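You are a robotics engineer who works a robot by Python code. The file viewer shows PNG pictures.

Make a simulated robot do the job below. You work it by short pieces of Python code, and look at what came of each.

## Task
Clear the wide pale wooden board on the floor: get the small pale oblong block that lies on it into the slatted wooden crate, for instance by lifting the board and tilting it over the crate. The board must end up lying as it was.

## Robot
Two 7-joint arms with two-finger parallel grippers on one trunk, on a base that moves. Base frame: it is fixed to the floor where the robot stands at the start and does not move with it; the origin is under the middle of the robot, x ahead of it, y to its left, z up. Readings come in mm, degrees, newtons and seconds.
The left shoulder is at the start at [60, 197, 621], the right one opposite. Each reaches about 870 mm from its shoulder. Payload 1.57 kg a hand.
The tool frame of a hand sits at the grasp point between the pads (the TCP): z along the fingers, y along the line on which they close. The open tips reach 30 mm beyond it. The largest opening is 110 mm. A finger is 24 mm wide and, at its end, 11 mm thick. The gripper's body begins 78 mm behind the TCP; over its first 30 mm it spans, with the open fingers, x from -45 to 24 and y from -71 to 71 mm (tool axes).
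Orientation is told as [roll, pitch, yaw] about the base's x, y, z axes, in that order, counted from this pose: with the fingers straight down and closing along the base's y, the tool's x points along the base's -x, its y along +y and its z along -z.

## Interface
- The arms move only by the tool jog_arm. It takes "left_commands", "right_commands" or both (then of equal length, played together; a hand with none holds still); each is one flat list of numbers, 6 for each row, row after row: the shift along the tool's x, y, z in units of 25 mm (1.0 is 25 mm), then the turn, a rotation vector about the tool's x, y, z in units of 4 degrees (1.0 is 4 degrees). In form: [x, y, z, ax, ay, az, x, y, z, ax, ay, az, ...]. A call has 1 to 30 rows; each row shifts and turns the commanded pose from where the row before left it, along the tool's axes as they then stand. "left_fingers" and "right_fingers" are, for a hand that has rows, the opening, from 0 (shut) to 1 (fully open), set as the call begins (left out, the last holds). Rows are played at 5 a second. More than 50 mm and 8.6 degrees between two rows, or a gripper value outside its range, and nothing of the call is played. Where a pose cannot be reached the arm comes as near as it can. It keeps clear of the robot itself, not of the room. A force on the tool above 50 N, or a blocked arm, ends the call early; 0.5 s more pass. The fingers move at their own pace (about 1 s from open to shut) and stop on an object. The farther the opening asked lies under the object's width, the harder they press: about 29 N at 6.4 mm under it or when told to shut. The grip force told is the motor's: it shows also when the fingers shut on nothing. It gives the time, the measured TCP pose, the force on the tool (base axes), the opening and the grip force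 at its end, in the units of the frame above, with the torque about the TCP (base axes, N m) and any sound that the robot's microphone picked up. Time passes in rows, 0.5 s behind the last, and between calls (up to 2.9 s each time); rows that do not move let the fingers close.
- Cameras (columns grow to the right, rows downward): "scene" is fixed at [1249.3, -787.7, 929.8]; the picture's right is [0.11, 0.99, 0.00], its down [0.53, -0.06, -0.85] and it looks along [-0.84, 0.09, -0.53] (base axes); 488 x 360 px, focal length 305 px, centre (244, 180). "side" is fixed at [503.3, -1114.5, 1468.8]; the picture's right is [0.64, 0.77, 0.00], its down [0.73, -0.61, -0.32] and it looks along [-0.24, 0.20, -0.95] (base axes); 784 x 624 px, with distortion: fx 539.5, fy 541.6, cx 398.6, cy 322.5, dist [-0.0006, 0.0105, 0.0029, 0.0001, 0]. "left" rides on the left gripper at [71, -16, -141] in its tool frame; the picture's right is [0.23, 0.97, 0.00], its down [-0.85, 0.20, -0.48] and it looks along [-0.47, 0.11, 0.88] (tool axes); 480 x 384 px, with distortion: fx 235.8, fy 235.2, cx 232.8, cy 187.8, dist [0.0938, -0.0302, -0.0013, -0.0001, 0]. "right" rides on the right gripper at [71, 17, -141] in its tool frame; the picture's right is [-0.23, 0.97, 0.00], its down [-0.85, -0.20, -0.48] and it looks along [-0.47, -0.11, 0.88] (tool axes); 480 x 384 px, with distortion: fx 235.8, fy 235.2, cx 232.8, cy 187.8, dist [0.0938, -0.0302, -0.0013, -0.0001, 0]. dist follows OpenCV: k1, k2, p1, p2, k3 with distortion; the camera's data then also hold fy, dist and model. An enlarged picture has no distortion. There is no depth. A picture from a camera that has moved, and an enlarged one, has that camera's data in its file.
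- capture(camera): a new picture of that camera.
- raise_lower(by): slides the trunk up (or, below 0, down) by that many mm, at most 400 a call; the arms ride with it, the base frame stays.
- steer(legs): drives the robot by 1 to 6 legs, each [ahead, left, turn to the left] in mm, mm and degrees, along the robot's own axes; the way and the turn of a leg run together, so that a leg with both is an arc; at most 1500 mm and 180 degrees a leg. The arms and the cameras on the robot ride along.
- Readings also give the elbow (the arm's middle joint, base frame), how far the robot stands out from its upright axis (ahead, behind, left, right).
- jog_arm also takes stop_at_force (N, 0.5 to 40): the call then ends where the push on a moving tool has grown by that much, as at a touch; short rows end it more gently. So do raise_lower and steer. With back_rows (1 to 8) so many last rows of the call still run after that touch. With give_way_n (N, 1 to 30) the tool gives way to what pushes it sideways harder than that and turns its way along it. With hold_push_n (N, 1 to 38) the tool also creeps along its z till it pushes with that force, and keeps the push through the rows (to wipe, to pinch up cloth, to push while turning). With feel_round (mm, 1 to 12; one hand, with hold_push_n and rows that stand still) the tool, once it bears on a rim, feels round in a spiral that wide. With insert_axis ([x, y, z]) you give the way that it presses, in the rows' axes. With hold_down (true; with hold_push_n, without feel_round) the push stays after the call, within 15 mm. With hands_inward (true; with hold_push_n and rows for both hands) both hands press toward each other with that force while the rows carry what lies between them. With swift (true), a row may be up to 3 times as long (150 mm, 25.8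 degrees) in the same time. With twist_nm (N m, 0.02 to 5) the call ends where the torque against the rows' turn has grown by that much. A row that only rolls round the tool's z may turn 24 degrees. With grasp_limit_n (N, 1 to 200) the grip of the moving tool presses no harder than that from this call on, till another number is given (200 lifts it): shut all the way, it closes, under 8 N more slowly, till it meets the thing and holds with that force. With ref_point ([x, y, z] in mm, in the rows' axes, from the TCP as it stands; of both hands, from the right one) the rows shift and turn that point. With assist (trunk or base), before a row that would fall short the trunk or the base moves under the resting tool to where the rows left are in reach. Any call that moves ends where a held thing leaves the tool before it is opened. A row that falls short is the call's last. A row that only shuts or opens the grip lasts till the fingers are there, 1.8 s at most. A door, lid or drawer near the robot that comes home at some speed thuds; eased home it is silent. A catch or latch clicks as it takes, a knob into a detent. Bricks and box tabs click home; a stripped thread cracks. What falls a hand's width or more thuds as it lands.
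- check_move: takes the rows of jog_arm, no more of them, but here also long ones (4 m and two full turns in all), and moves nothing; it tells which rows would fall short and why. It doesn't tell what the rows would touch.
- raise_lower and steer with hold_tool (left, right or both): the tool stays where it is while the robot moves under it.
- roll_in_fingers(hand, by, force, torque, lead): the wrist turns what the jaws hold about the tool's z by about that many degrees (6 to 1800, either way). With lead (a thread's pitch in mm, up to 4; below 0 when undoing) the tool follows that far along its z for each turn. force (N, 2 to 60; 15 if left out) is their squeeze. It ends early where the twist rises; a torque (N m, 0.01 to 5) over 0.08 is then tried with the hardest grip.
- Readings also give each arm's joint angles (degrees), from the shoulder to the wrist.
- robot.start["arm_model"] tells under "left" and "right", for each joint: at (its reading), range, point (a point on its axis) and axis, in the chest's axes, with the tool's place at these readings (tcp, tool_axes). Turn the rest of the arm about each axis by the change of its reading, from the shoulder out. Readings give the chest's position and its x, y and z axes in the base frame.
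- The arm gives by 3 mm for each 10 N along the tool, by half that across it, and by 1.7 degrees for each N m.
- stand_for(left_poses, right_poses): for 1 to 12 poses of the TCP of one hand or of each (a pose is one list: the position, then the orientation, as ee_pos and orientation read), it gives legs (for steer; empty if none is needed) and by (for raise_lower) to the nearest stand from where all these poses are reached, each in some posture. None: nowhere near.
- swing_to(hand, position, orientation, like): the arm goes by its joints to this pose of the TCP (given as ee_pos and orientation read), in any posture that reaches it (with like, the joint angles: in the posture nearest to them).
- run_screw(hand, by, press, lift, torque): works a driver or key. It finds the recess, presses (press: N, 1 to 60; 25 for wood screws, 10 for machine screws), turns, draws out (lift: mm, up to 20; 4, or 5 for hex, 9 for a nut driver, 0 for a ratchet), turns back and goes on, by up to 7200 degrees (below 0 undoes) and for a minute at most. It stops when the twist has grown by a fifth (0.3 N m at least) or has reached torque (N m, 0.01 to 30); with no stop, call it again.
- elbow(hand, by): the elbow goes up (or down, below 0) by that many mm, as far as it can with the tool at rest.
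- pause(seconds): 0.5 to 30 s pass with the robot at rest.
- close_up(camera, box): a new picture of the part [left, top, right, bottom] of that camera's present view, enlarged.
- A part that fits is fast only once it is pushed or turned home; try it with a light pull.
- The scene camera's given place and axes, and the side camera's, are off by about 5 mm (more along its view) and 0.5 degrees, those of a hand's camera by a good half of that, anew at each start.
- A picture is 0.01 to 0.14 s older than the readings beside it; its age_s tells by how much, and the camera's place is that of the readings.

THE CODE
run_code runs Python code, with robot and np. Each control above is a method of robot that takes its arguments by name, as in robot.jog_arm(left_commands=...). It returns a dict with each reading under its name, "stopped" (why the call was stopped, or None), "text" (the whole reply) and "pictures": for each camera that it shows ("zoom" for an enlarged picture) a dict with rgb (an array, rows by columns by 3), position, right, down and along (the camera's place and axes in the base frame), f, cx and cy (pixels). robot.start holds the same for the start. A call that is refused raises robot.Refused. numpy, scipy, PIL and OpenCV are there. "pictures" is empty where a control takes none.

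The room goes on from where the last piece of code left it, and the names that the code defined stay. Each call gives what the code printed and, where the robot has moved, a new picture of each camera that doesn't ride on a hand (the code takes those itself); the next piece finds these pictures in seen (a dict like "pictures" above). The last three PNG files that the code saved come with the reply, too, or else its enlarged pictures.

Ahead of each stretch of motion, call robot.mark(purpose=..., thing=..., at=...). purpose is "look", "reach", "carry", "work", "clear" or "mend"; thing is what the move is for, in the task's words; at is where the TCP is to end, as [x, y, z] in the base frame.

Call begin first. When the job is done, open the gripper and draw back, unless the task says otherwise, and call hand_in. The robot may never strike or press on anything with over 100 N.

Request:
begin()

```text
The code runs in /workdir/runs/start0.
time_s: 0.0
left_ee_pos: [496.6, -29.4, 256.2]
left_orientation: [0.1, 0.2, 0.0]
left_ft_force: [0.0, -0.6, -1.0]
left_ft_torque: [0.02, -0.03, -0.04]
left_grip_width: 110.0
left_grasp_force: 0.1
left_joint angles: [-26.6, 61.3, 1.3, 85.0, -2.1, 33.7, 29.0]
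left_elbow: [318.1, 68.1, 739.3]
right_ee_pos: [312.7, -323.7, 209.8]
right_orientation: [0.0, 0.1, -0.1]
right_ft_force: [0.3, 0.3, 0.5]
right_ft_torque: [0.01, 0.01, 0.0]
right_grip_width: 110.1
right_grasp_force: 0.0
right_joint angles: [26.7, 55.9, 0.2, 129.9, 1.6, -5.9, -28.1]
right_elbow: [303.8, -323.0, 764.2]
trunk travel left (down, up): [-116.0, 874.0]
robot x, y, heading: [-3.1, 1.0, -0.0]
stands out: [552.0, 289.0, 286.0, 394.0]
chest position: [1.6, 0.8, 620.9]
chest axes: [[1.0, 0.0, -0.0024], [0.0, 1.0, 0.0016], [0.0024, -0.0016, 1.0]]
at 0 s; pictures: scene, side
```

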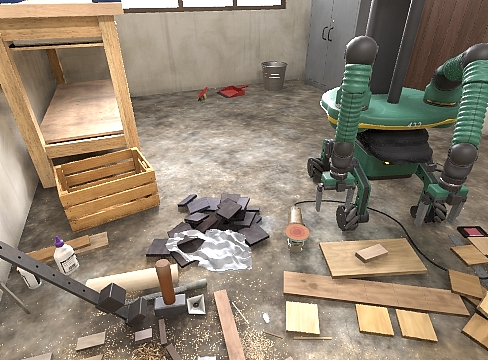

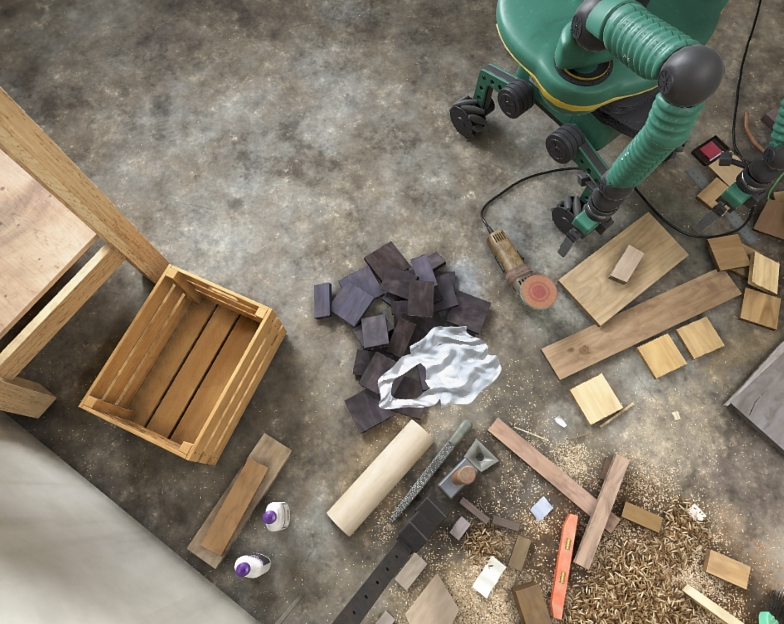

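```python
from PIL import Image
import json
print(robot.start.keys())
for k,p in robot.start['pictures'].items():
    print(k,{a:b for a,b in p.items() if a!='rgb'})
z1=robot.close_up(camera='side',box=[540,190,720,340])
z2=robot.close_up(camera='scene',box=[300,200,450,310])
z3=robot.close_up(camera='side',box=[60,240,320,480])
for i,z in enumerate([z1,z2,z3]):
    p=z['pictures']['zoom']
    print({a:b for a,b in p.items() if a!='rgb'},p['rgb'].shape)
    Image.fromarray(p['rgb']).save(f'z{i}.png')
print(robot.start['arm_model'])
```

```text
dict_keys(['stopped', 'text', 'time_s', 'left_ee_pos', 'left_orientation', 'left_ft_force', 'left_ft_torque', 'left_grip_width', 'left_grasp_force', 'left_joint angles', 'left_elbow', 'right_ee_pos', 'right_orientation', 'right_ft_force', 'right_ft_torque', 'right_grip_width', 'right_grasp_force', 'right_joint angles', 'right_elbow', 'trunk travel left (down, up)', 'robot x, y, heading', 'stands out', 'chest position', 'chest axes', 'pictures', 'arm_model'])
scene {'position': array([1249.3, -787.7,  929.8]), 'right': array([0.1064, 0.9943, 0.    ]), 'down': array([ 0.526 , -0.0563, -0.8486]), 'along': array([-0.8438,  0.0903, -0.529 ]), 'f': 305.0, 'cx': 244.0, 'cy': 180.0, 'age_s': 0.072}
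right {'position': array([ 242.2, -306.3,  349.2]), 'right': array([2.263e-01, 9.740e-01, 4.000e-04]), 'down': array([ 0.8555, -0.199 ,  0.4781]), 'along': array([ 0.4657, -0.1079, -0.8783]), 'f': 235.8, 'cx': 232.8, 'cy': 187.8, 'fy': 235.2, 'dist': array([ 0.0938, -0.0302, -0.0013, -0.0001,  0.    ]), 'model': 'radial', 'age_s': 0.043}
left {'position': array([425.4, -47.4, 397.7]), 'right': array([-0.2282,  0.9736,  0.002 ]), 'down': array([0.8555, 0.1995, 0.4778]), 'along': array([ 0.4648,  0.1107, -0.8785]), 'f': 235.8, 'cx': 232.8, 'cy': 187.8, 'fy': 235.2, 'dist': array([ 0.0938, -0.0302, -0.0013, -0.0001,  0.    ]), 'model': 'radial', 'age_s': 0.048}
side {'position': array([  503.3, -1114.5,  1468.8]), 'right': array([0.6394, 0.7689, 0.    ]), 'down': array([ 0.7296, -0.6067, -0.3155]), 'along': array([-0.2426,  0.2017, -0.9489]), 'f': 539.5, 'cx': 398.6, 'cy': 322.5, 'fy': 541.6, 'dist': array([-0.0006,  0.0105,  0.0029,  0.0001,  0.    ]), 'model': 'radial', 'age_s': 0.099}
{'position': array([  503.3, -1114.5,  1468.8]), 'right': array([0.6394, 0.7689, 0.    ]), 'down': array([ 0.7296, -0.6067, -0.3155]), 'along': array([-0.2426,  0.2017, -0.9489]), 'f': 2265.8, 'cx': -579.7, 'cy': 556.9, 'age_s': 0.099} (630, 784, 3)
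{'position': array([1249.3, -787.7,  929.8]), 'right': array([0.1064, 0.9943, 0.    ]), 'down': array([ 0.526 , -0.0563, -0.8486]), 'along': array([-0.8438,  0.0903, -0.529 ]), 'f': 992.1, 'cx': -182.2, 'cy': -64.0, 'age_s': 0.072} (360, 488, 3)
{'position': array([  503.3, -1114.5,  1468.8]), 'right': array([0.6394, 0.7689, 0.    ]), 'down': array([ 0.7296, -0.6067, -0.3155]), 'along': array([-0.2426,  0.2017, -0.9489]), 'f': 1419.8, 'cx': 940.5, 'cy': 217.8, 'age_s': 0.099} (630, 784, 3)
{'left': {'at': [-26.61, 61.31, 1.35, 84.96, -2.14, 33.67, 29.03], 'range': [[-129.0, 129.0], [-18.0, 155.0], [-147.0, 147.0], [2.0, 147.0], [-164.0, 164.0], [-115.0, 115.0], [-172.0, 172.0]], 'point': [[58.7, 198.0, -99.2], [58.5, 198.2, 0.8], [131.5, 161.6, 45.8], [316.7, 67.9, 119.6], [391.4, 28.0, 57.3], [494.0, -29.0, -117.3], [494.3, -29.1, -187.3]], 'axis': [[-0.0024, 0.0016, 1.0], [0.4478, 0.8941, -0.0003], [-0.7832, 0.3921, -0.4826], [0.4578, 0.8888, -0.0209], [-0.488, 0.2709, 0.8298], [0.4853, 0.8744, -0.0001], [-0.0038, 0.0022, 1.0]], 'slides': [False, False, False, False, False, False, False], 'tcp': [495.0, -29.5, -360.3], 'tool_axes': [[-1.0, -0.0001, -0.0038], [-0.0001, 1.0, -0.0022], [0.0038, -0.0022, -1.0]]}, 'right': {'at': [26.69, 55.9, 0.2, 129.88, 1.57, -5.87, -28.14], 'range': [[-129.0, 129.0], [-18.0, 155.0], [-147.0, 147.0], [2.0, 147.0], [-164.0, 164.0], [-115.0, 115.0], [-172.0, 172.0]], 'point': [[58.7, -196.4, -98.6], [58.5, -196.2, 1.4], [127.3, -230.8, 53.9], [305.8, -320.3, 147.0], [328.8, -331.6, 45.0], [310.7, -321.9, -164.4], [310.9, -322.0, -234.4]], 'axis': [[0.0024, -0.0016, -1.0], [0.4492, 0.8934, -0.0003], [0.7385, -0.3711, 0.563], [0.4474, 0.8943, 0.0026], [-0.0863, 0.046, -0.9952], [0.4716, 0.8818, -0.0001], [0.0038, -0.0022, -1.0]], 'slides': [False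, False, False, False, False, False, False], 'tcp': [311.6, -322.4, -407.4], 'tool_axes': [[-1.0, 0.0, -0.0038], [0.0, 1.0, -0.0022], [0.0038, -0.0022, -1.0]]}}
at 0 s; pictures: z0.png, z1.png, z2.png
```

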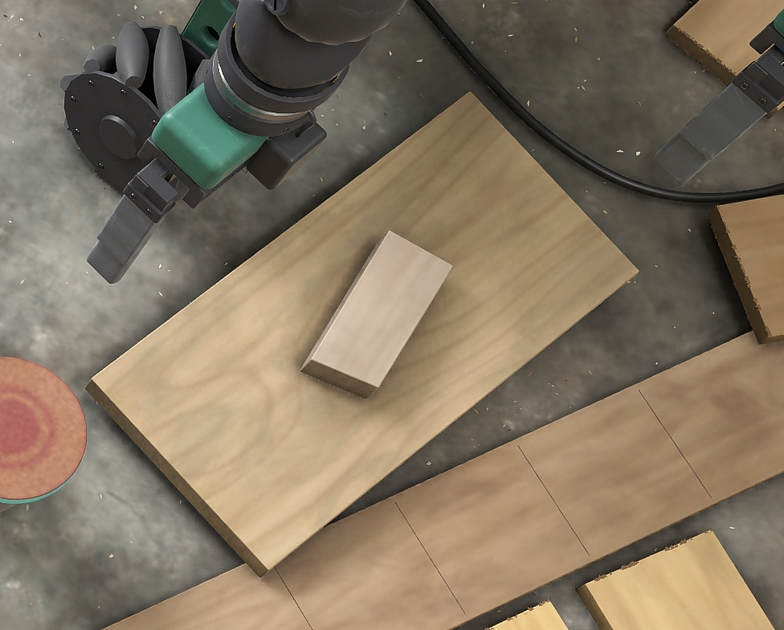

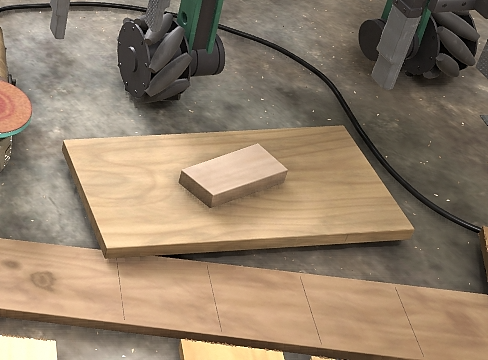

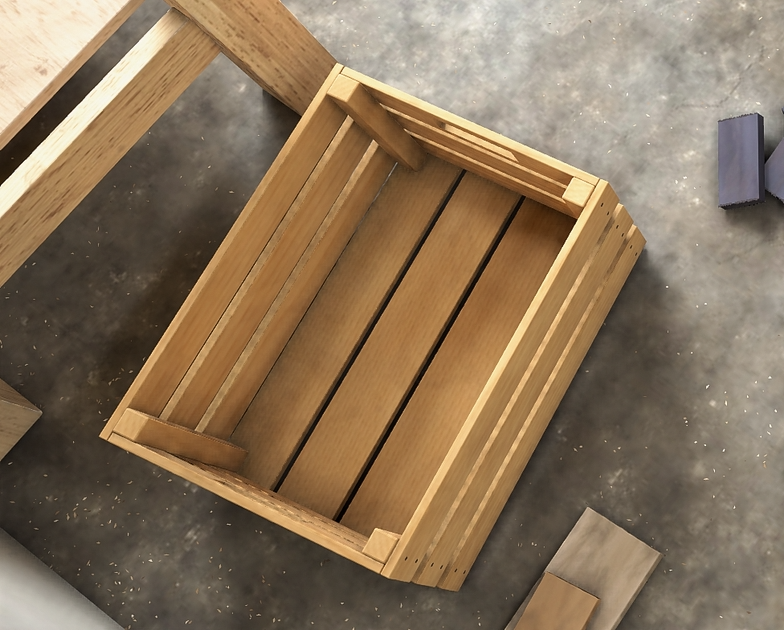

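```python
import cv2
def ray(p,u,v):
    if 'dist' in p and p.get('dist') is not None:
        K=np.array([[p['f'],0,p['cx']],[0,p.get('fy',p['f']),p['cy']],[0,0,1]])
        x,y=cv2.undistortPoints(np.array([[[u,v]]],float),K,np.array(p['dist'],float))[0,0]
    else:
        x=(u-p['cx'])/p['f'];y=(v-p['cy'])/p.get('fy',p['f'])
    d=np.array(p['right'])*x+np.array(p['down'])*y+np.array(p['along'])
    return np.array(p['position'],float),d/np.linalg.norm(d)
def onz(p,u,v,z):
    o,d=ray(p,u,v);return o+d*(z-o[2])/d[2]
def tri(*obs):
    A=np.zeros((3,3));b=np.zeros(3);rs=[]
    for p,u,v in obs:
        o,d=ray(p,u,v);M=np.eye(3)-np.outer(d,d);A+=M;b+=M@o;rs.append((o,M))
    X=np.linalg.solve(A,b)
    return X.round(1),[round(float(np.linalg.norm(M@(X-o))),1) for o,M in rs]
def proj(p,X):
    d=np.array(X,float)-np.array(p['position'])
    c=np.array([d@p['right'],d@p['down'],d@p['along']])
    if p.get('dist') is not None:
        K=np.array([[p['f'],0,p['cx']],[0,p.get('fy',p['f']),p['cy']],[0,0,1]])
        return cv2.projectPoints(c[None],np.zeros(3),np.zeros(3),K,np.array(p['dist'],float))[0][0,0]
    return np.array([p['cx']+p['f']*c[0]/c[2],p['cy']+p.get('fy',p['f'])*c[1]/c[2]])
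np.set_printoptions(suppress=True,precision=2)
S=z1['pictures']['zoom'];C=z2['pictures']['zoom'];SC=z3['pictures']['zoom']
print('block top')
for a,b in [((389,231),(259,143)),((452,266),(288,169)),((379,388),(213,194)),((311,359),(182,170))]:
    print(tri((S,*a),(C,*b)))
print('board')
for a,b in [((471,92),(344,125)),((638,271),(414,229)),((269,569),(107,249)),((91,379),(63,140))]:
    print(tri((S,*a),(C,*b)))
l=robot.capture(camera='left');r=robot.capture(camera='right')
L0=l['pictures']['left'];R0=r['pictures']['right']
Image.fromarray(L0['rgb']).resize((960,768),Image.LANCZOS).save('l.png')
Image.fromarray(R0['rgb']).resize((960,768),Image.LANCZOS).save('r.png')
z4=robot.close_up(camera='scene',box=[30,125,190,245]);CC=z4['pictures']['zoom']
Image.fromarray(CC['rgb']).resize((976,720),Image.LANCZOS).save('cc.png')
```

```text
block top
(array([ 386.1, -135.3,   41. ]), [2.5, 2.5])
(array([ 432.4, -121.2,   40.3]), [2.5, 2.5])
(array([ 462.5, -230.4,   41.6]), [1.3, 1.3])
(array([ 417.9, -248.7,   38.7]), [1.1, 1.1])
board
(array([346.5,   7.2,  21. ]), [2.9, 2.9])
(array([518. ,  -4.7,  15.3]), [3.3, 3.3])
(array([ 504.6, -370. ,   12.8]), [0.6, 0.6])
(array([ 329.7, -366.5,   18.1]), [0.6, 0.6])
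at 0 s; pictures: l.png, r.png, cc.png
```

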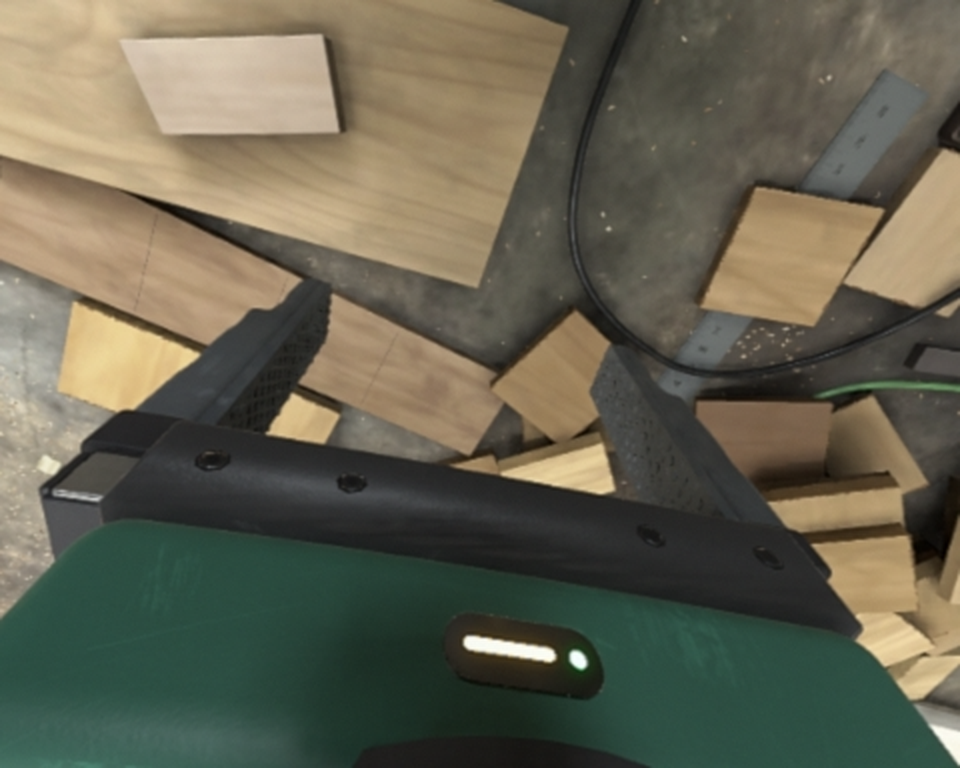

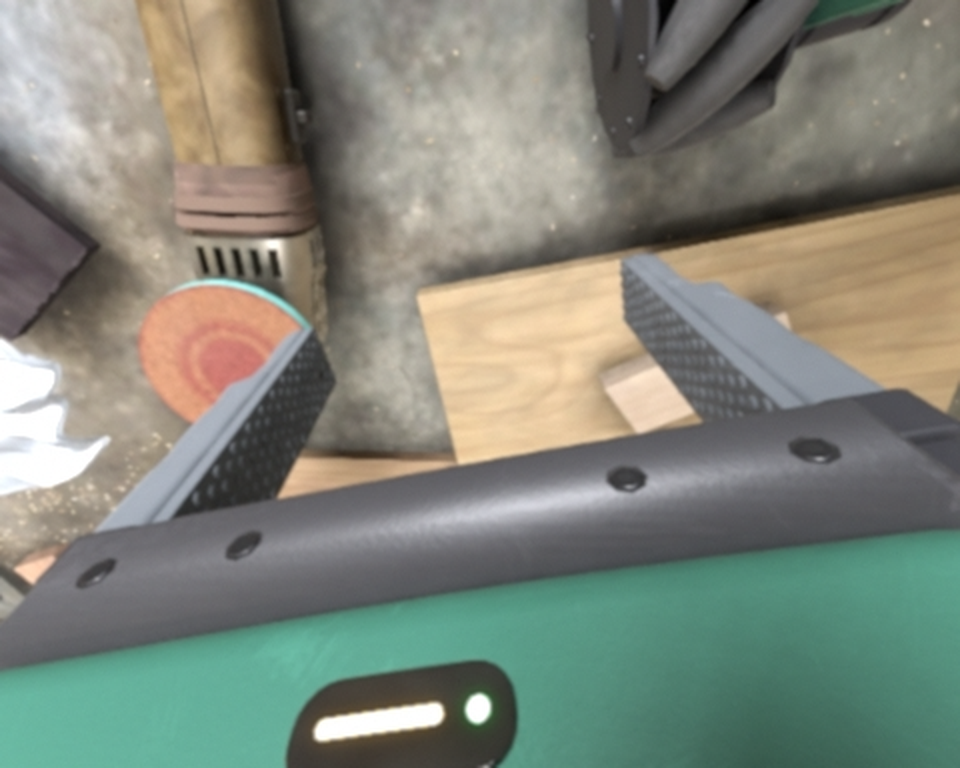

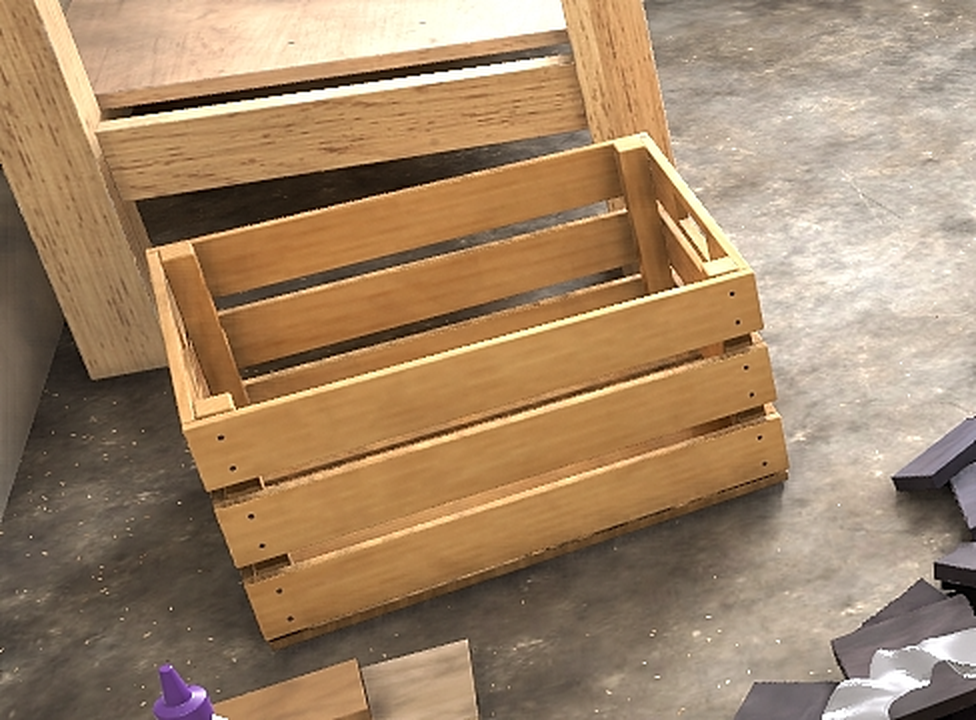

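```python
print('block top (3 cams)')
for a,b,c in [((389,231),(259,143),(323,34)),((452,266),(288,169),(339,132)),((379,388),(213,194),(163,133)),((311,359),(182,170),(121,40))]:
    c=(c[0]/2-.25,c[1]/2-.25)
    print(tri((S,*a),(C,*b),(L0,*c)), onz(L0,*c,41))
print('right cam', onz(R0,603/2,385/2,41), onz(R0,640/2,434/2,41), tri((R0,603/2,385/2),(L0,60.2,19.7)),tri((R0,640/2,434/2),(L0,81.2,66.2)))
print('crate rim')
for a,b in [((338,64),(645,133)),((608,181),(752,272)),((383,576),(185,428)),((100,436),(147,249))]:
    print(tri((SC,*a),(CC,b[0]/2,b[1]/2)))
print('crate bottom')
for a,b in [((646,243),(788,476)),((459,590),(272,648))]:
    print(tri((SC,*a),(CC,b[0]/2,b[1]/2)))
P=robot.start['pictures']['side'];Q=robot.start['pictures']['scene']
for n,uv,z in [('rear wheel',(468,118),60),('front wheel',(570,220),60),('grinder tail',(494,232),30),('grinder disc',(540,291),60),('cable1',(483,212),5),('cable2',(510,185),5),('cable3',(545,173),5),('cable4',(585,170),5),('cable5',(640,192),5),('cable6',(700,236),5),('cable7',(750,222),5),('cable8',(735,130),5),('cable9',(755,5),5),
 ('pile a',(314,285),20),('pile b',(390,241),20),('pile c',(438,252),20),('pile d',(490,302),20),('pile e',(364,258),20),('pile f',(314,318),20),('inkpad',(710,150),10)]:
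    print(n,onz(P,*uv,z))
print('bench leg near',onz(CC,92/2,378/2,0),onz(CC,165/2,368/2,0))
print('wall',onz(P,0,412,0),onz(P,255,622,0))
za=robot.close_up(camera='side',box=[430,0,784,280]);Image.fromarray(za['pictures']['zoom']['rgb']).save('a.png')
zb=robot.close_up(camera='scene',box=[270,80,488,260]);Image.fromarray(zb['pictures']['zoom']['rgb']).resize((976,720),Image.LANCZOS).save('b.png')
zc=robot.close_up(camera='scene',box=[0,0,320,240]);Image.fromarray(zc['pictures']['zoom']['rgb']).resize((976,720),Image.LANCZOS).save('c.png')
```

```text
block top (3 cams)
(array([ 395.8, -139.6,   48. ]), [9.7, 3.1, 11.5]) [ 406.69 -138.85   41.  ]
(array([ 442.8, -126.5,   49.9]), [10.7, 2.1, 11.9]) [ 455.12 -125.42   41.  ]
(array([ 471.7, -233.4,   49.2]), [9.4, 2.5, 11.5]) [ 484.1  -234.43   41.  ]
(array([ 428. , -252.8,   46.8]), [9.8, 2.3, 11.6]) [ 439.58 -253.44   41.  ]
right cam [ 436.7  -246.06   41.  ] [ 487.93 -222.32   41.  ] (array([ 437. , -248.5,   45.4]), [3.2, 3.2]) (array([ 480.5, -226.5,   53.1]), [2.1, 2.1])
crate rim
(array([ -313.3, -1204. ,   203.4]), [8.7, 8.7])
(array([  -46.9, -1072. ,   202.9]), [8.3, 8.3])
(array([  124.3, -1435.3,   197.4]), [8.5, 8.5])
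(array([ -139.9, -1564.3,   200.3]), [9.7, 9.7])
crate bottom
(array([  -51.4, -1073.8,    -0.9]), [8.2, 8.2])
(array([  124.1, -1434.1,    -5.2]), [8.9, 8.9])
rear wheel [-238.26 -213.19   60.  ]
front wheel [ 221.57 -224.92   60.  ]
grinder tail [  99.34 -409.03   30.  ]
grinder disc [ 325.29 -450.29   60.  ]
cable1 [  20.61 -376.04    5.  ]
cable2 [   4.28 -246.41    5.  ]
cable3 [  43.11 -131.44    5.  ]
cable4 [115.91 -26.43   5.  ]
cable5 [280.56  47.61   5.  ]
cable6 [498.91  72.94   5.  ]
cable7 [564.5 226.4   5. ]
cable8 [320.53 455.93   5.  ]
cable9 [ 24.91 925.52   5.  ]
pile a [-111.71 -922.03   20.  ]
pile b [ -79.75 -663.08   20.  ]
pile c [  38.93 -576.71   20.  ]
pile d [ 252.89 -565.54   20.  ]
pile e [ -85.94 -757.28   20.  ]
pile f [ -31.04 -982.52   20.  ]
inkpad [319.47 329.63  10.  ]
bench leg near [ -268.34 -1737.72     0.  ] [ -278.89 -1677.78     0.  ]
wall [ -369.37 -1794.53     0.  ] [  488.71 -1553.58     0.  ]
at 0 s; pictures: a.png, b.png, c.png
```

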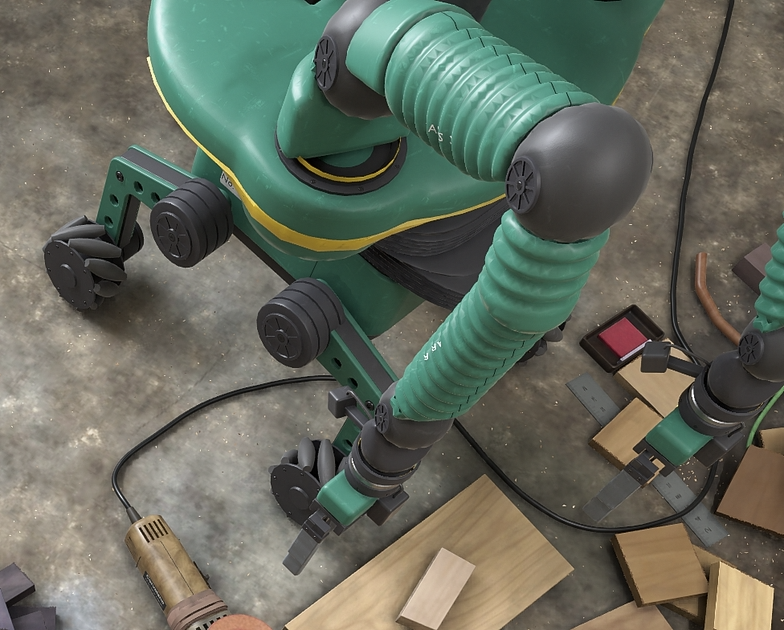

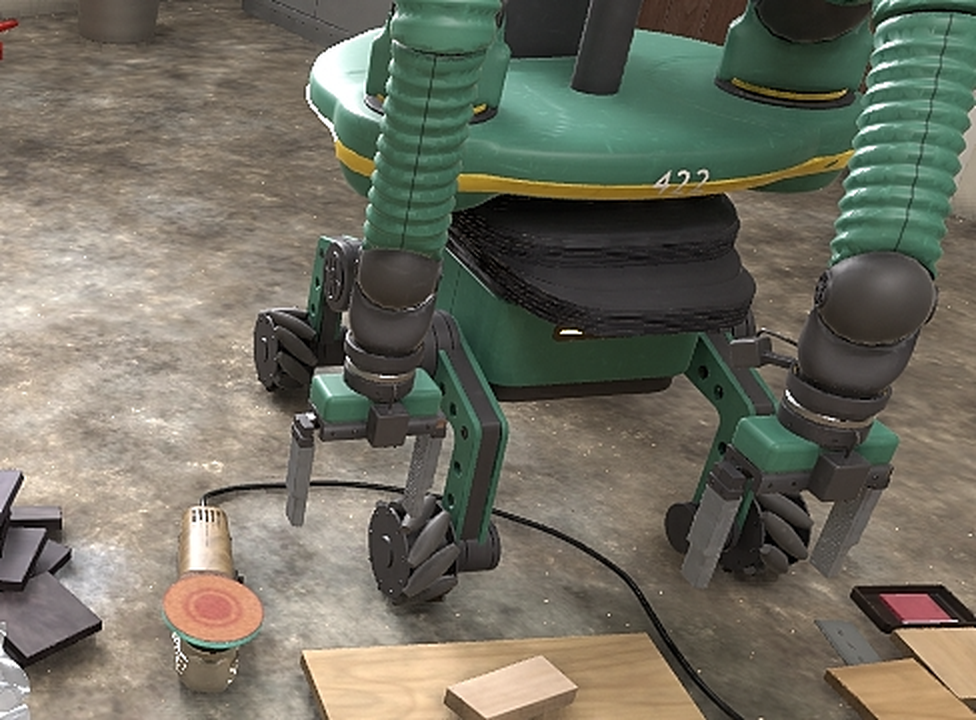

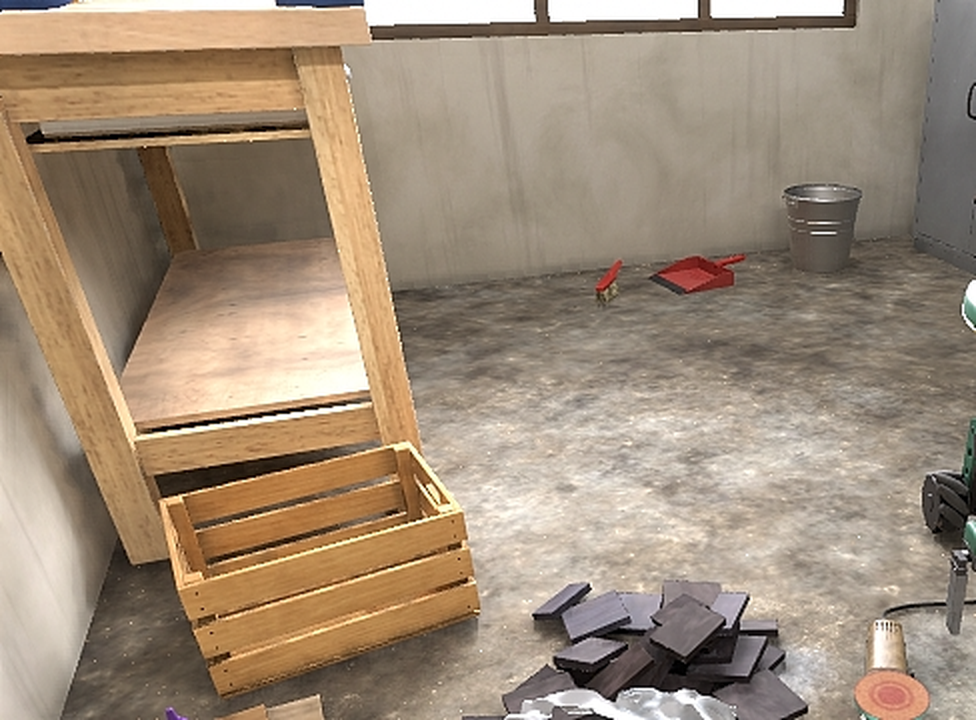

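```python
from scipy.spatial.transform import Rotation as Rot, Slerp
CB=zc['pictures']['zoom']
def vert(a,b):
    o1,d1=ray(*a);o2,d2=ray(*b)
    t=np.linalg.solve(np.array([d1[:2],-d2[:2]]).T,(o2-o1)[:2]);return (o1+t[0]*d1),(o2+t[1]*d2)
print('leg front edge',vert((CB,342/2,48/2),(SC,240,0)), vert((CB,342/2,48/2),(SC,277,0)))
print('leg inner edge',vert((CB,297/2,52/2),(SC,168,0)))
o,d=ray(CB,371/2,42/2)
for x in (-300,-350,-400): print('top corner',o+d*(x-o[0])/d[0])
print('cabinet',onz(Q,301,80,0),onz(Q,322,88,0),'bucket',onz(Q,270,88,0),'dustpan',onz(Q,228,96,0))
# ortho floor maps
def ortho(p,z=0):
    xs=np.arange(900,-1500,-3);ys=np.arange(900,-1900,-3)
    X,Y=np.meshgrid(xs,ys,indexing='ij');D=np.stack([X,Y,np.full(X.shape,z)],-1)-p['position']
    c=D@p['along'];u=p['cx']+p['f']*(D@p['right'])/c;v=p['cy']+p.get('fy',p['f'])*(D@p['down'])/c
    im=cv2.remap(p['rgb'],u.astype('f4'),v.astype('f4'),cv2.INTER_LINEAR)
    for x in range(-1400,900,200):
        cv2.line(im,(0,(900-x)//3),(20,(900-x)//3),(255,255,0));cv2.putText(im,str(x),(22,(900-x)//3+4),0,.4,(255,255,0))
    for y in range(-1800,900,200):
        cv2.line(im,((900-y)//3,0),((900-y)//3,20),(255,255,0));cv2.putText(im,str(y),((900-y)//3-18,32),0,.4,(255,255,0))
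    return im
def foot(im,x,y,col=(255,0,0)):
    cv2.rectangle(im,(int((900-y-286)/3),int((900-x-290)/3)),(int((900-y+286)/3),int((900-x+290)/3)),col)
for n,p in (('o1',P),('o2',Q)):
    im=ortho(p)
    for xy in [(0,0),(-350,0),(-490,-250),(-490,-700)]: foot(im,*xy)
    Image.fromarray(im).save(n+'.png')
R00=np.diag([-1.,1,-1])
def Rof(rpy): return Rot.from_euler('xyz',rpy,degrees=True).as_matrix()@R00
def rows_from(p0,R0_,poses):
    out=[];p=np.array(p0,float);R=R0_
    for q,Rq in poses:
        out+=list(R.T@(np.array(q)-p)/25)+list(Rot.from_matrix(R.T@Rq).as_rotvec(degrees=True)/4)
        p=np.array(q,float);R=Rq
    return [float(x) for x in out]
def ease(t): return t*t*(3-2*t)
def bez(pts,s):
    pts=[np.array(p,float) for p in pts]
    while len(pts)>1: pts=[a+(b-a)*s for a,b in zip(pts,pts[1:])]
    return pts[0]
def path(st,pts,rpy,n):
    p0=st['right_ee_pos'];Ra=Rof(st['right_orientation']);sl=Slerp([0,1],Rot.from_matrix([Ra,Rof(rpy)]))
    ps=[(bez([p0]+pts,ease(i/n)),sl(ease(i/n)).as_matrix()) for i in range(1,n+1)]
    rows=rows_from(p0,Ra,ps);a=np.array(rows).reshape(-1,6)
    print('max step',np.linalg.norm(a[:,:3],axis=1).max()*25,np.linalg.norm(a[:,3:],axis=1).max()*4)
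    return rows
rows=path(robot.start,[[430,-200,190],[443,-185,115]],[0,0,-74],14)
print(robot.check_move(right_commands=rows)['text'])
print(robot.check_move(right_commands=rows+[0,0,1.3,0,0,0]*2)['text'])
```

```text
leg front edge (array([ -505.86, -1241.91,   821.08]), array([ -505.86, -1241.91,   112.44])) (array([ -332.7, -1197.1,   831.8]), array([ -332.7 , -1197.1 ,   316.51]))
leg inner edge (array([ -327.23, -1260.62,   827.41]), array([ -327.23, -1260.62,   404.05]))
top corner [ -300.   -1146.46   841.19]
top corner [ -350.   -1158.04   838.33]
top corner [ -400.   -1169.62   835.47]
cabinet [-2445.03   304.53     0.  ] [-2071.92   443.6      0.  ] bucket [-2133.7  -133.7     0. ] dustpan [-1881.38  -618.78     0.  ]
max step 25.68831015535922 7.864000342010823
every row is in reach
every row is in reach
at 0 s; pictures: scene, side, o1.png, o2.png
```

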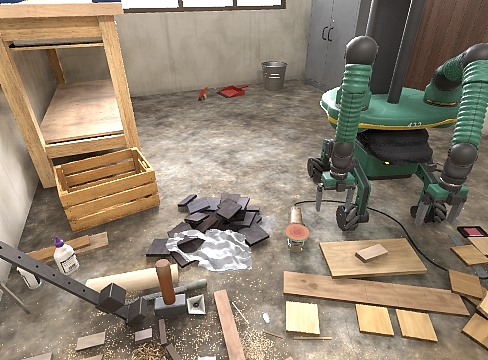

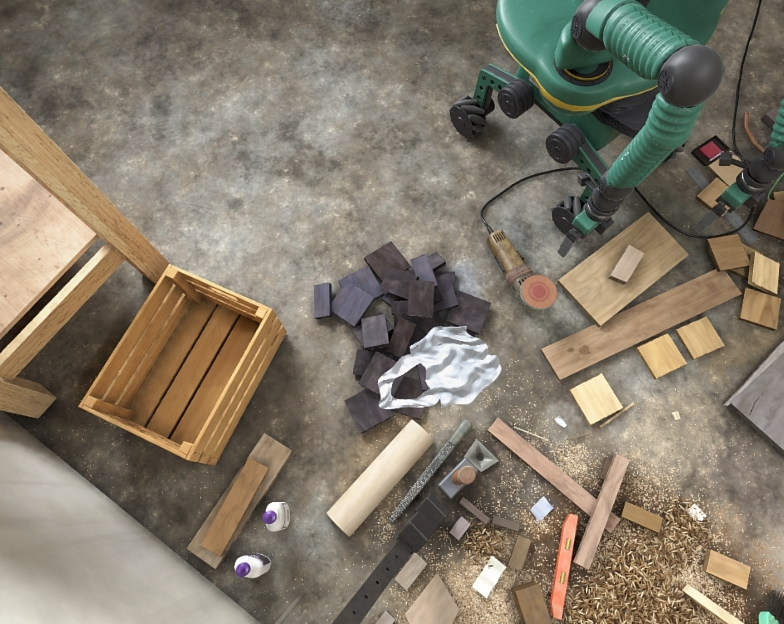

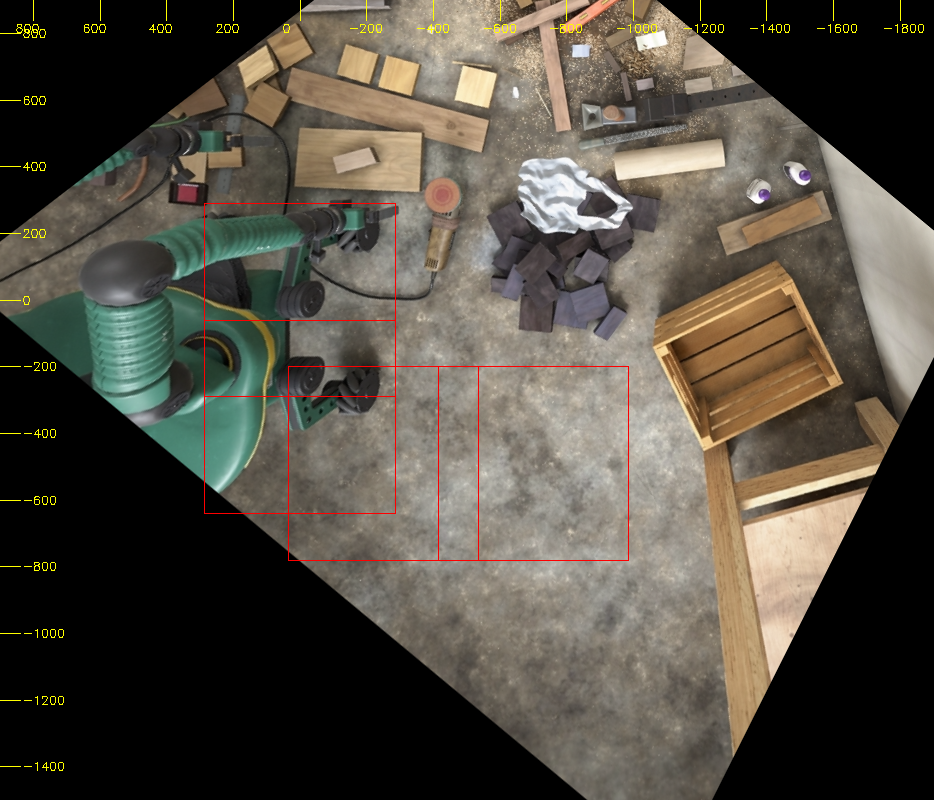

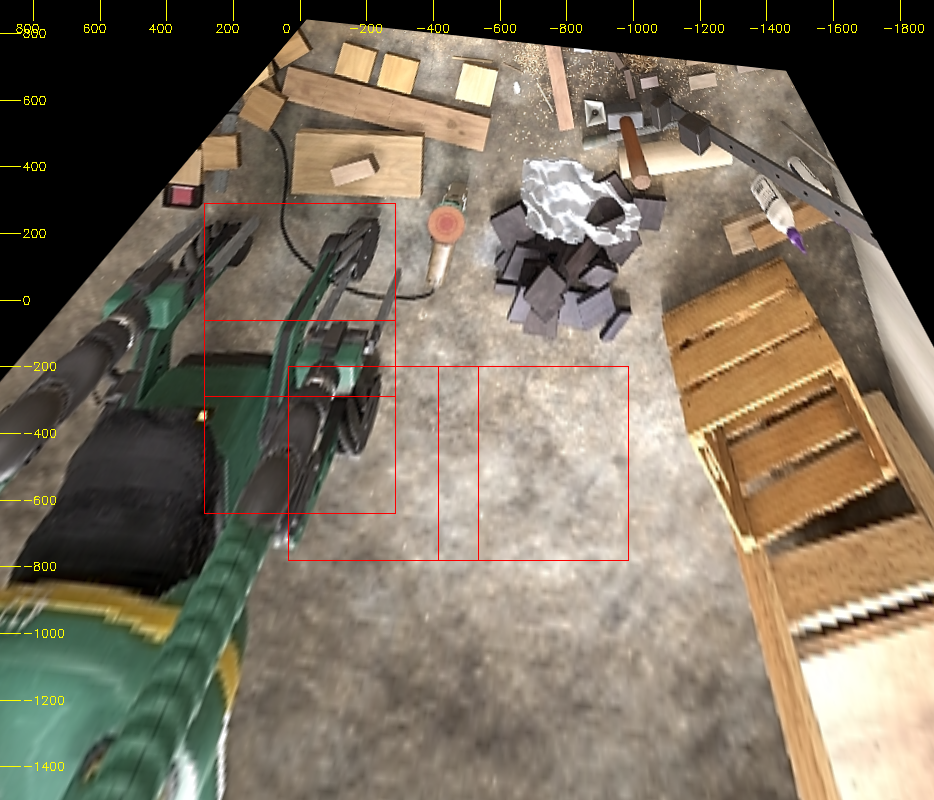

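```python
robot.mark(purpose='reach',thing='small pale oblong block',at=[443,-185,52])
st=robot.jog_arm(right_commands=rows,right_fingers=0.75)
print(st['text'])
R1=robot.capture(camera='right')['pictures']['right']
L1=robot.capture(camera='left')['pictures']['left']
Image.fromarray(R1['rgb']).resize((1440,1152),Image.LANCZOS).save('r.png')
Image.fromarray(L1['rgb']).resize((960,768),Image.LANCZOS).save('l.png')
```

```text
time_s: 3.8
left_ee_pos: [497.0, -29.6, 256.7]
left_orientation: [0.1, 0.2, 0.0]
left_ft_force: [0.0, -0.6, 0.2]
left_ft_torque: [0.0, 0.0, 0.01]
left_grip_width: 110.0
left_grasp_force: 0.0
left_joint angles: [-26.7, 61.3, 1.3, 84.8, -2.2, 33.9, 29.1]
left_elbow: [316.3, 66.9, 737.9]
right_ee_pos: [443.3, -183.9, 115.5]
right_orientation: [0.1, 0.2, -73.6]
right_ft_force: [0.3, -0.5, -0.2]
right_ft_torque: [0.0, -0.02, 0.01]
right_grip_width: 83.0
right_grasp_force: 0.0
right_joint angles: [-9.6, 76.1, -8.5, 97.4, 52.1, 10.5, 29.7]
right_elbow: [361.1, -148.6, 667.4]
right joints allow a turn about the tool's z of: [160.0, -310.0]
trunk travel left (down, up): [-116.0, 874.0]
robot x, y, heading: [-3.1, 1.0, -0.0]
stands out: [552.0, 289.0, 287.0, 275.0]
chest position: [1.8, 1.3, 620.9]
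chest axes: [[1.0, 0.0, -0.0027], [0.0, 1.0, 0.0007], [0.0027, -0.0007, 1.0]]
at 4 s; pictures: scene, side, r.png, l.png
```

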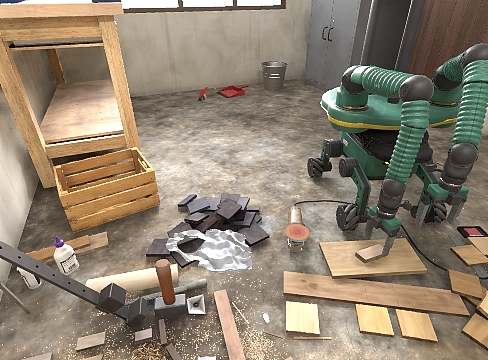

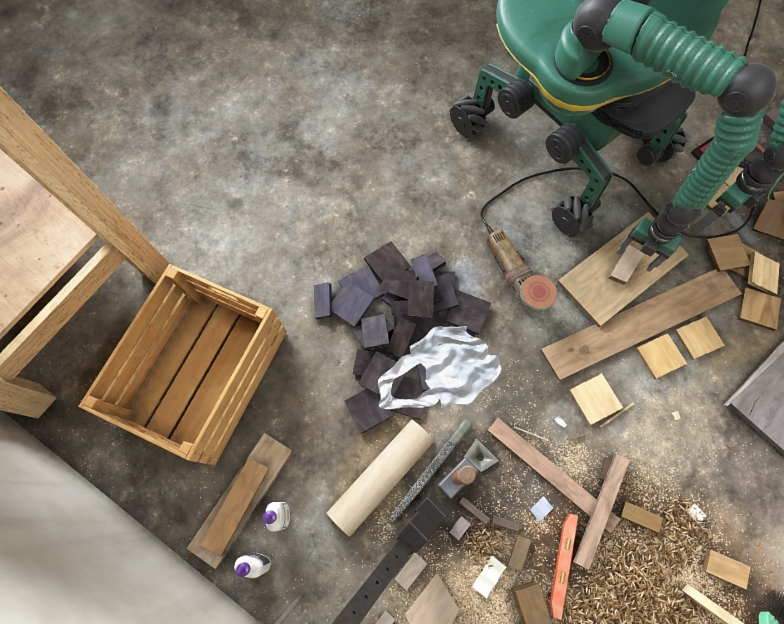

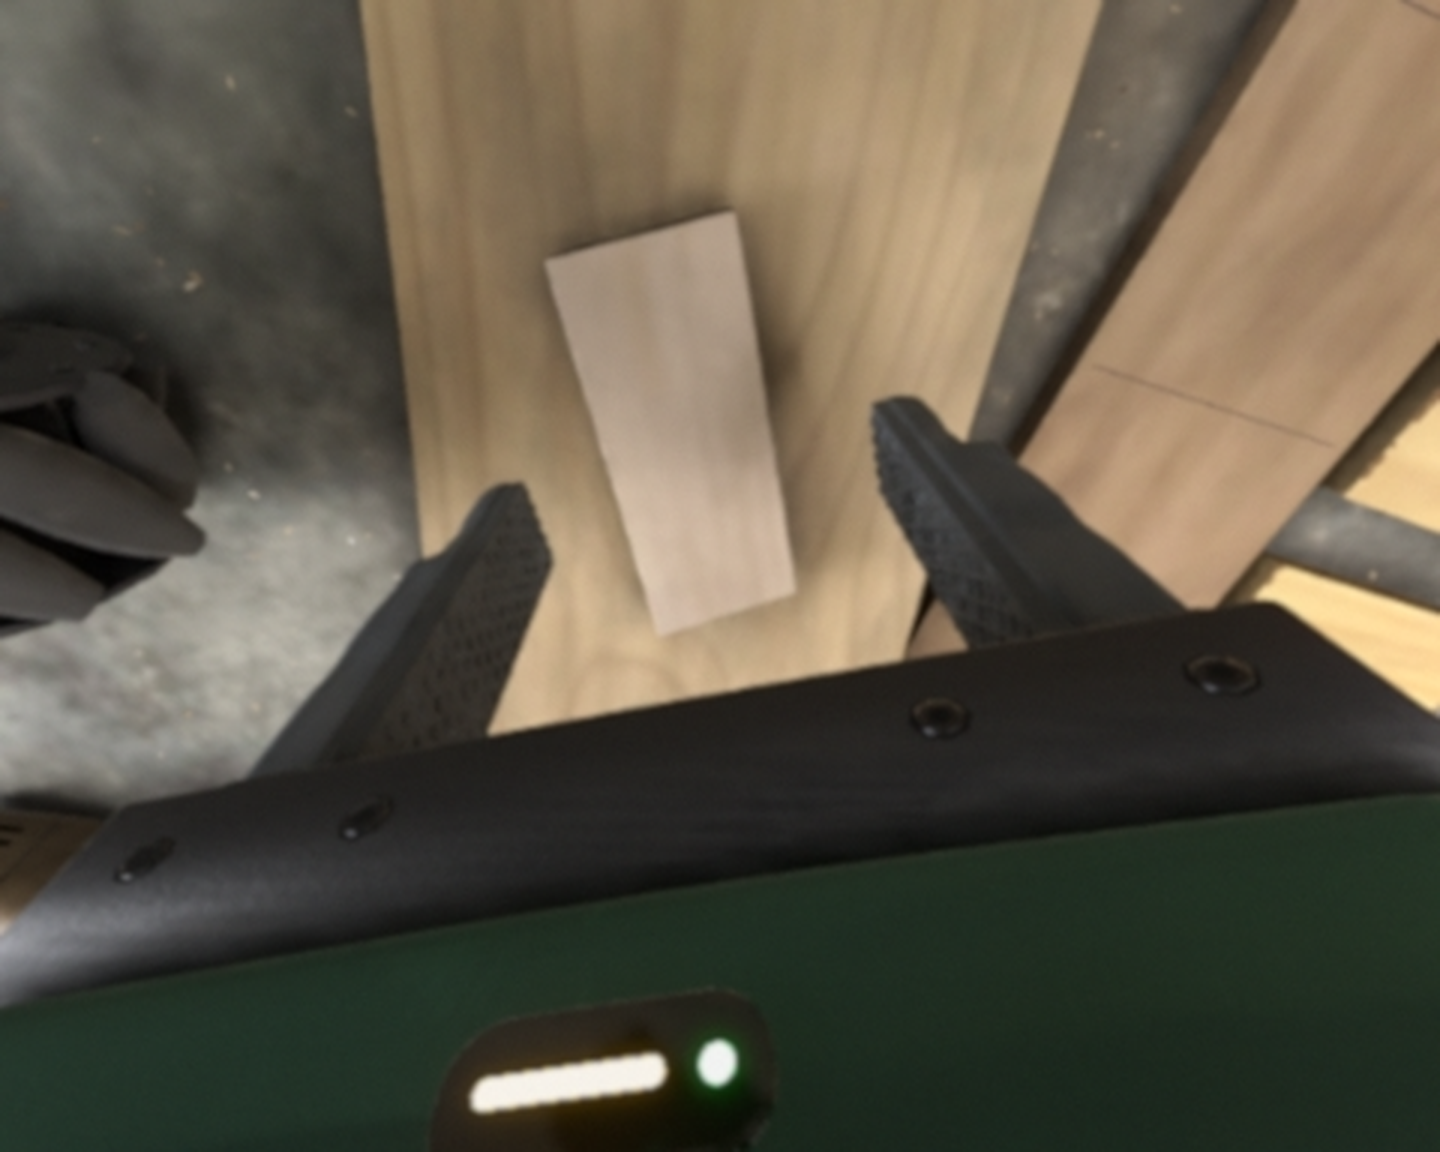

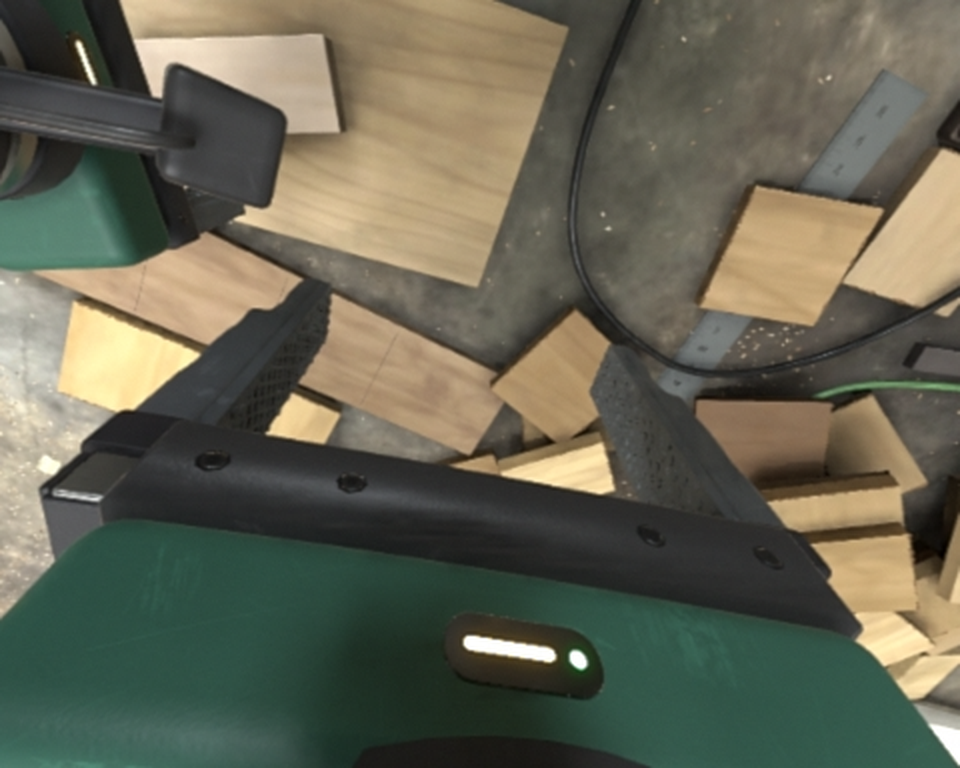

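```python
rc=[(545,260),(735,211),(796,591),(660,636)];rc=[((u+.5)/3-.5,(v+.5)/3-.5) for u,v in rc]
lc=[(323,34),(339,132),(163,133),(121,40)];lc=[(u/2-.25,v/2-.25) for u,v in lc]
sc=[(389,231),(452,266),(379,388),(311,359)]
for a,b,c in zip(rc,lc,sc): print(tri((R1,*a),(L0,*b)),tri((R1,*a),(S,*c)))
print(tri((R1,*rc[3]),(R0,603/2,385/2)),tri((R1,*rc[0]),(R0,789/2,325/2)))
for z in (40,45,50):
    B=np.array([onz(R1,*a,z) for a in rc]);ax=(B[2]+B[3]-B[0]-B[1])/2
    print(z,B.mean(0),np.linalg.norm(B-np.roll(B,1,0),axis=1),np.degrees(np.arctan2(ax[1],ax[0])))
# thicknesses from the scene zoom
def h(p,top,bot,z):
    X=onz(p,*top,z);o,d=ray(p,*bot);t=((X-o)[:2]@d[:2])/(d[:2]@d[:2]);return z-(o+t*d)[2]
print('block h',h(C,(213,194),(212,208),42),h(S,(379,388),(368,398),42),'board h',h(C,(107,249),(107,259),17),h(C,(414,229),(414,239),17),h(S,(269,569),(261,577),17),h(S,(91,379),(85,388),17))
Rt=Rof(st['right_orientation']);T=np.array(st['right_ee_pos'])
for s in (-1,1):
    for x in (-12,12):
        print((proj(R1,T+Rt@[x,s*41.5,30])+.5)*3-.5)
za=robot.close_up(camera='scene',box=[340,210,422,272]);ZA=za['pictures']['zoom']
im=cv2.resize(ZA['rgb'],None,fx=2,fy=2,interpolation=cv2.INTER_CUBIC)
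for s in (-1,1):
    for x in (-12,12):
        u=proj(ZA,T+Rt@[x,s*47,30])*2;cv2.circle(im,(int(u[0]),int(u[1])),3,(255,0,0))
for a in rc:
    u=proj(ZA,onz(R1,*a,42))*2;cv2.circle(im,(int(u[0]),int(u[1])),3,(0,0,255))
Image.fromarray(im).save('a.png')
zb=robot.close_up(camera='side',box=[580,200,711,304]);ZB=zb['pictures']['zoom']
im=ZB['rgb'].copy()
for s in (-1,1):
    for x in (-12,12):
        u=proj(ZB,T+Rt@[x,s*47,30]);cv2.circle(im,(int(u[0]),int(u[1])),3,(255,0,0))
for a in rc:
    u=proj(ZB,onz(R1,*a,42));cv2.circle(im,(int(u[0]),int(u[1])),3,(0,0,255))
Image.fromarray(im).save('b.png')
```

```text
(array([ 407.3, -129.7,   82.8]), [2.2, 2.2]) (array([ 391. , -135.8,   35.2]), [5.5, 5.5])
(array([ 450.1, -119.1,   72.2]), [2.4, 2.4]) (array([ 440.8, -122. ,   39. ]), [8.6, 8.6])
(array([ 477.7, -222.1,   66.6]), [2.4, 2.4]) (array([ 470.8, -234.6,   49. ]), [8.2, 8.2])
(array([ 435.8, -209.7,  115.6]), [1.0, 1.0]) (array([ 425.8, -255.7,   48. ]), [7.3, 7.3])
(array([ 431.4, -249.7,   53.2]), [2.5, 2.5]) (array([ 403.1, -134.2,   64.5]), [1.4, 1.4])
40 [ 440.07 -189.04   40.  ] [129.79  53.92 121.99  52.57] -74.60970342909157
45 [ 440.05 -187.27   45.  ] [126.8   52.67 119.18  51.36] -74.60970342909158
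50 [ 440.03 -185.5    50.  ] [123.81  51.43 116.37  50.15] -74.60970342909158
block h 21.990587626612864 18.31404514111273 board h 15.933675369193338 14.072523866764186 16.357210537058563 15.766798973031882
[562.92 563.35]
[532.91 484.09]
[865.22 499.94]
[854.01 412.04]
at 4 s; pictures: a.png, b.png
```

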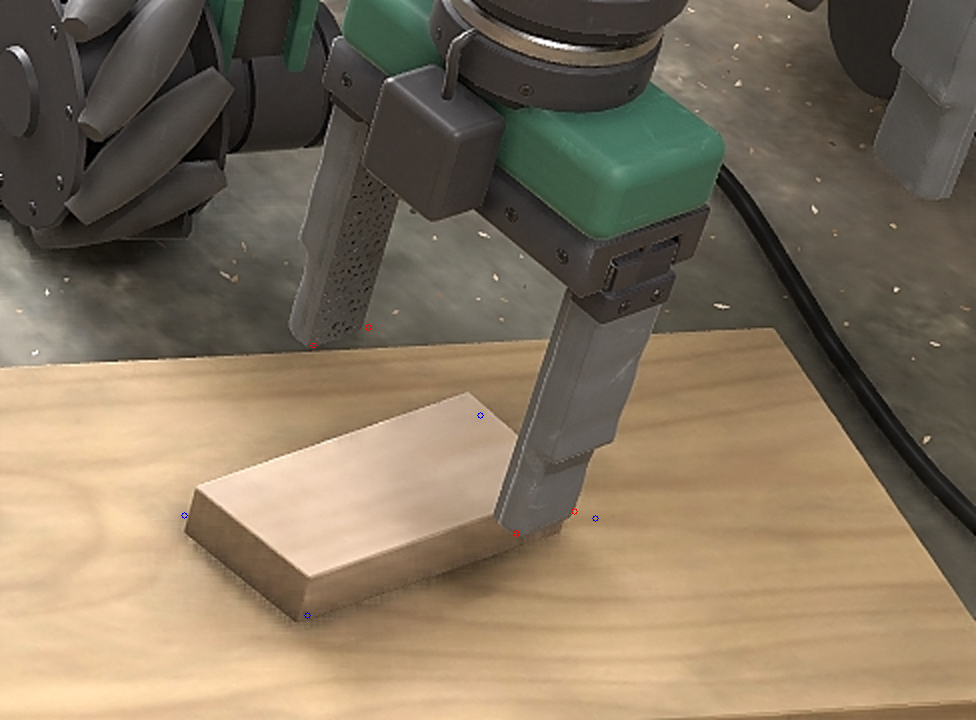

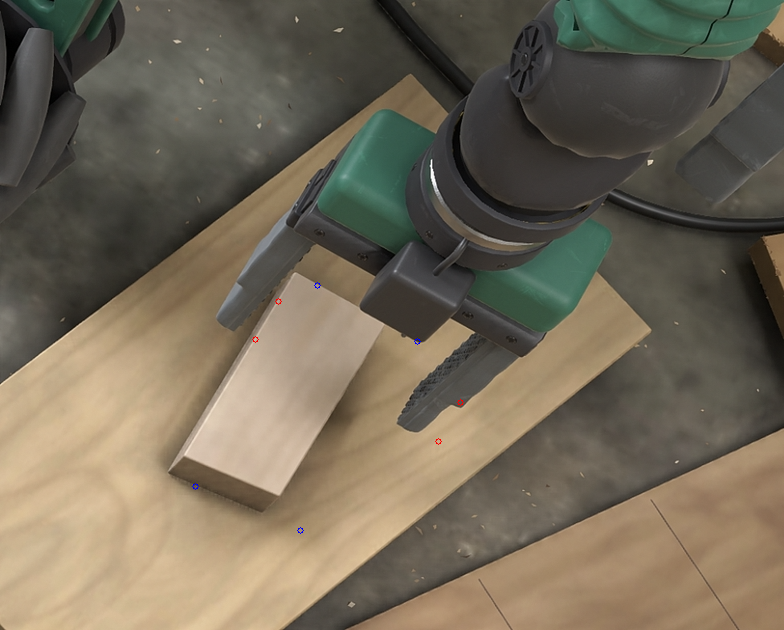

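```python
robot.mark(purpose='reach',thing='small pale oblong block',at=[440,-187,51])
st=robot.jog_arm(right_commands=path(st,[[440,-187,80],[440,-187,51]],[0,0,-74.5],7))
print(st['right_ee_pos'],st['right_orientation'],st['right_ft_force'],st['stopped'])
if st['stopped'] is None and np.linalg.norm(st['right_ft_force'])<4:
    st=robot.jog_arm(right_commands=[0]*6,right_fingers=0.0)
    print(st['text'])
R2=robot.capture(camera='right')['pictures']['right']
Image.fromarray(R2['rgb']).resize((960,768),Image.LANCZOS).save('r.png')
za=robot.close_up(camera='scene',box=[340,220,422,282])
Image.fromarray(za['pictures']['zoom']['rgb']).resize((976,720),Image.LANCZOS).save('a.png')
```

```text
max step 13.761185187563127 0.19733238493715186
[441.1, -187.7, 61.2] [-0.1, 0.0, -74.7] [-4.3, 0.0, 28.7] None
at 6 s; pictures: scene, side, r.png, a.png
```

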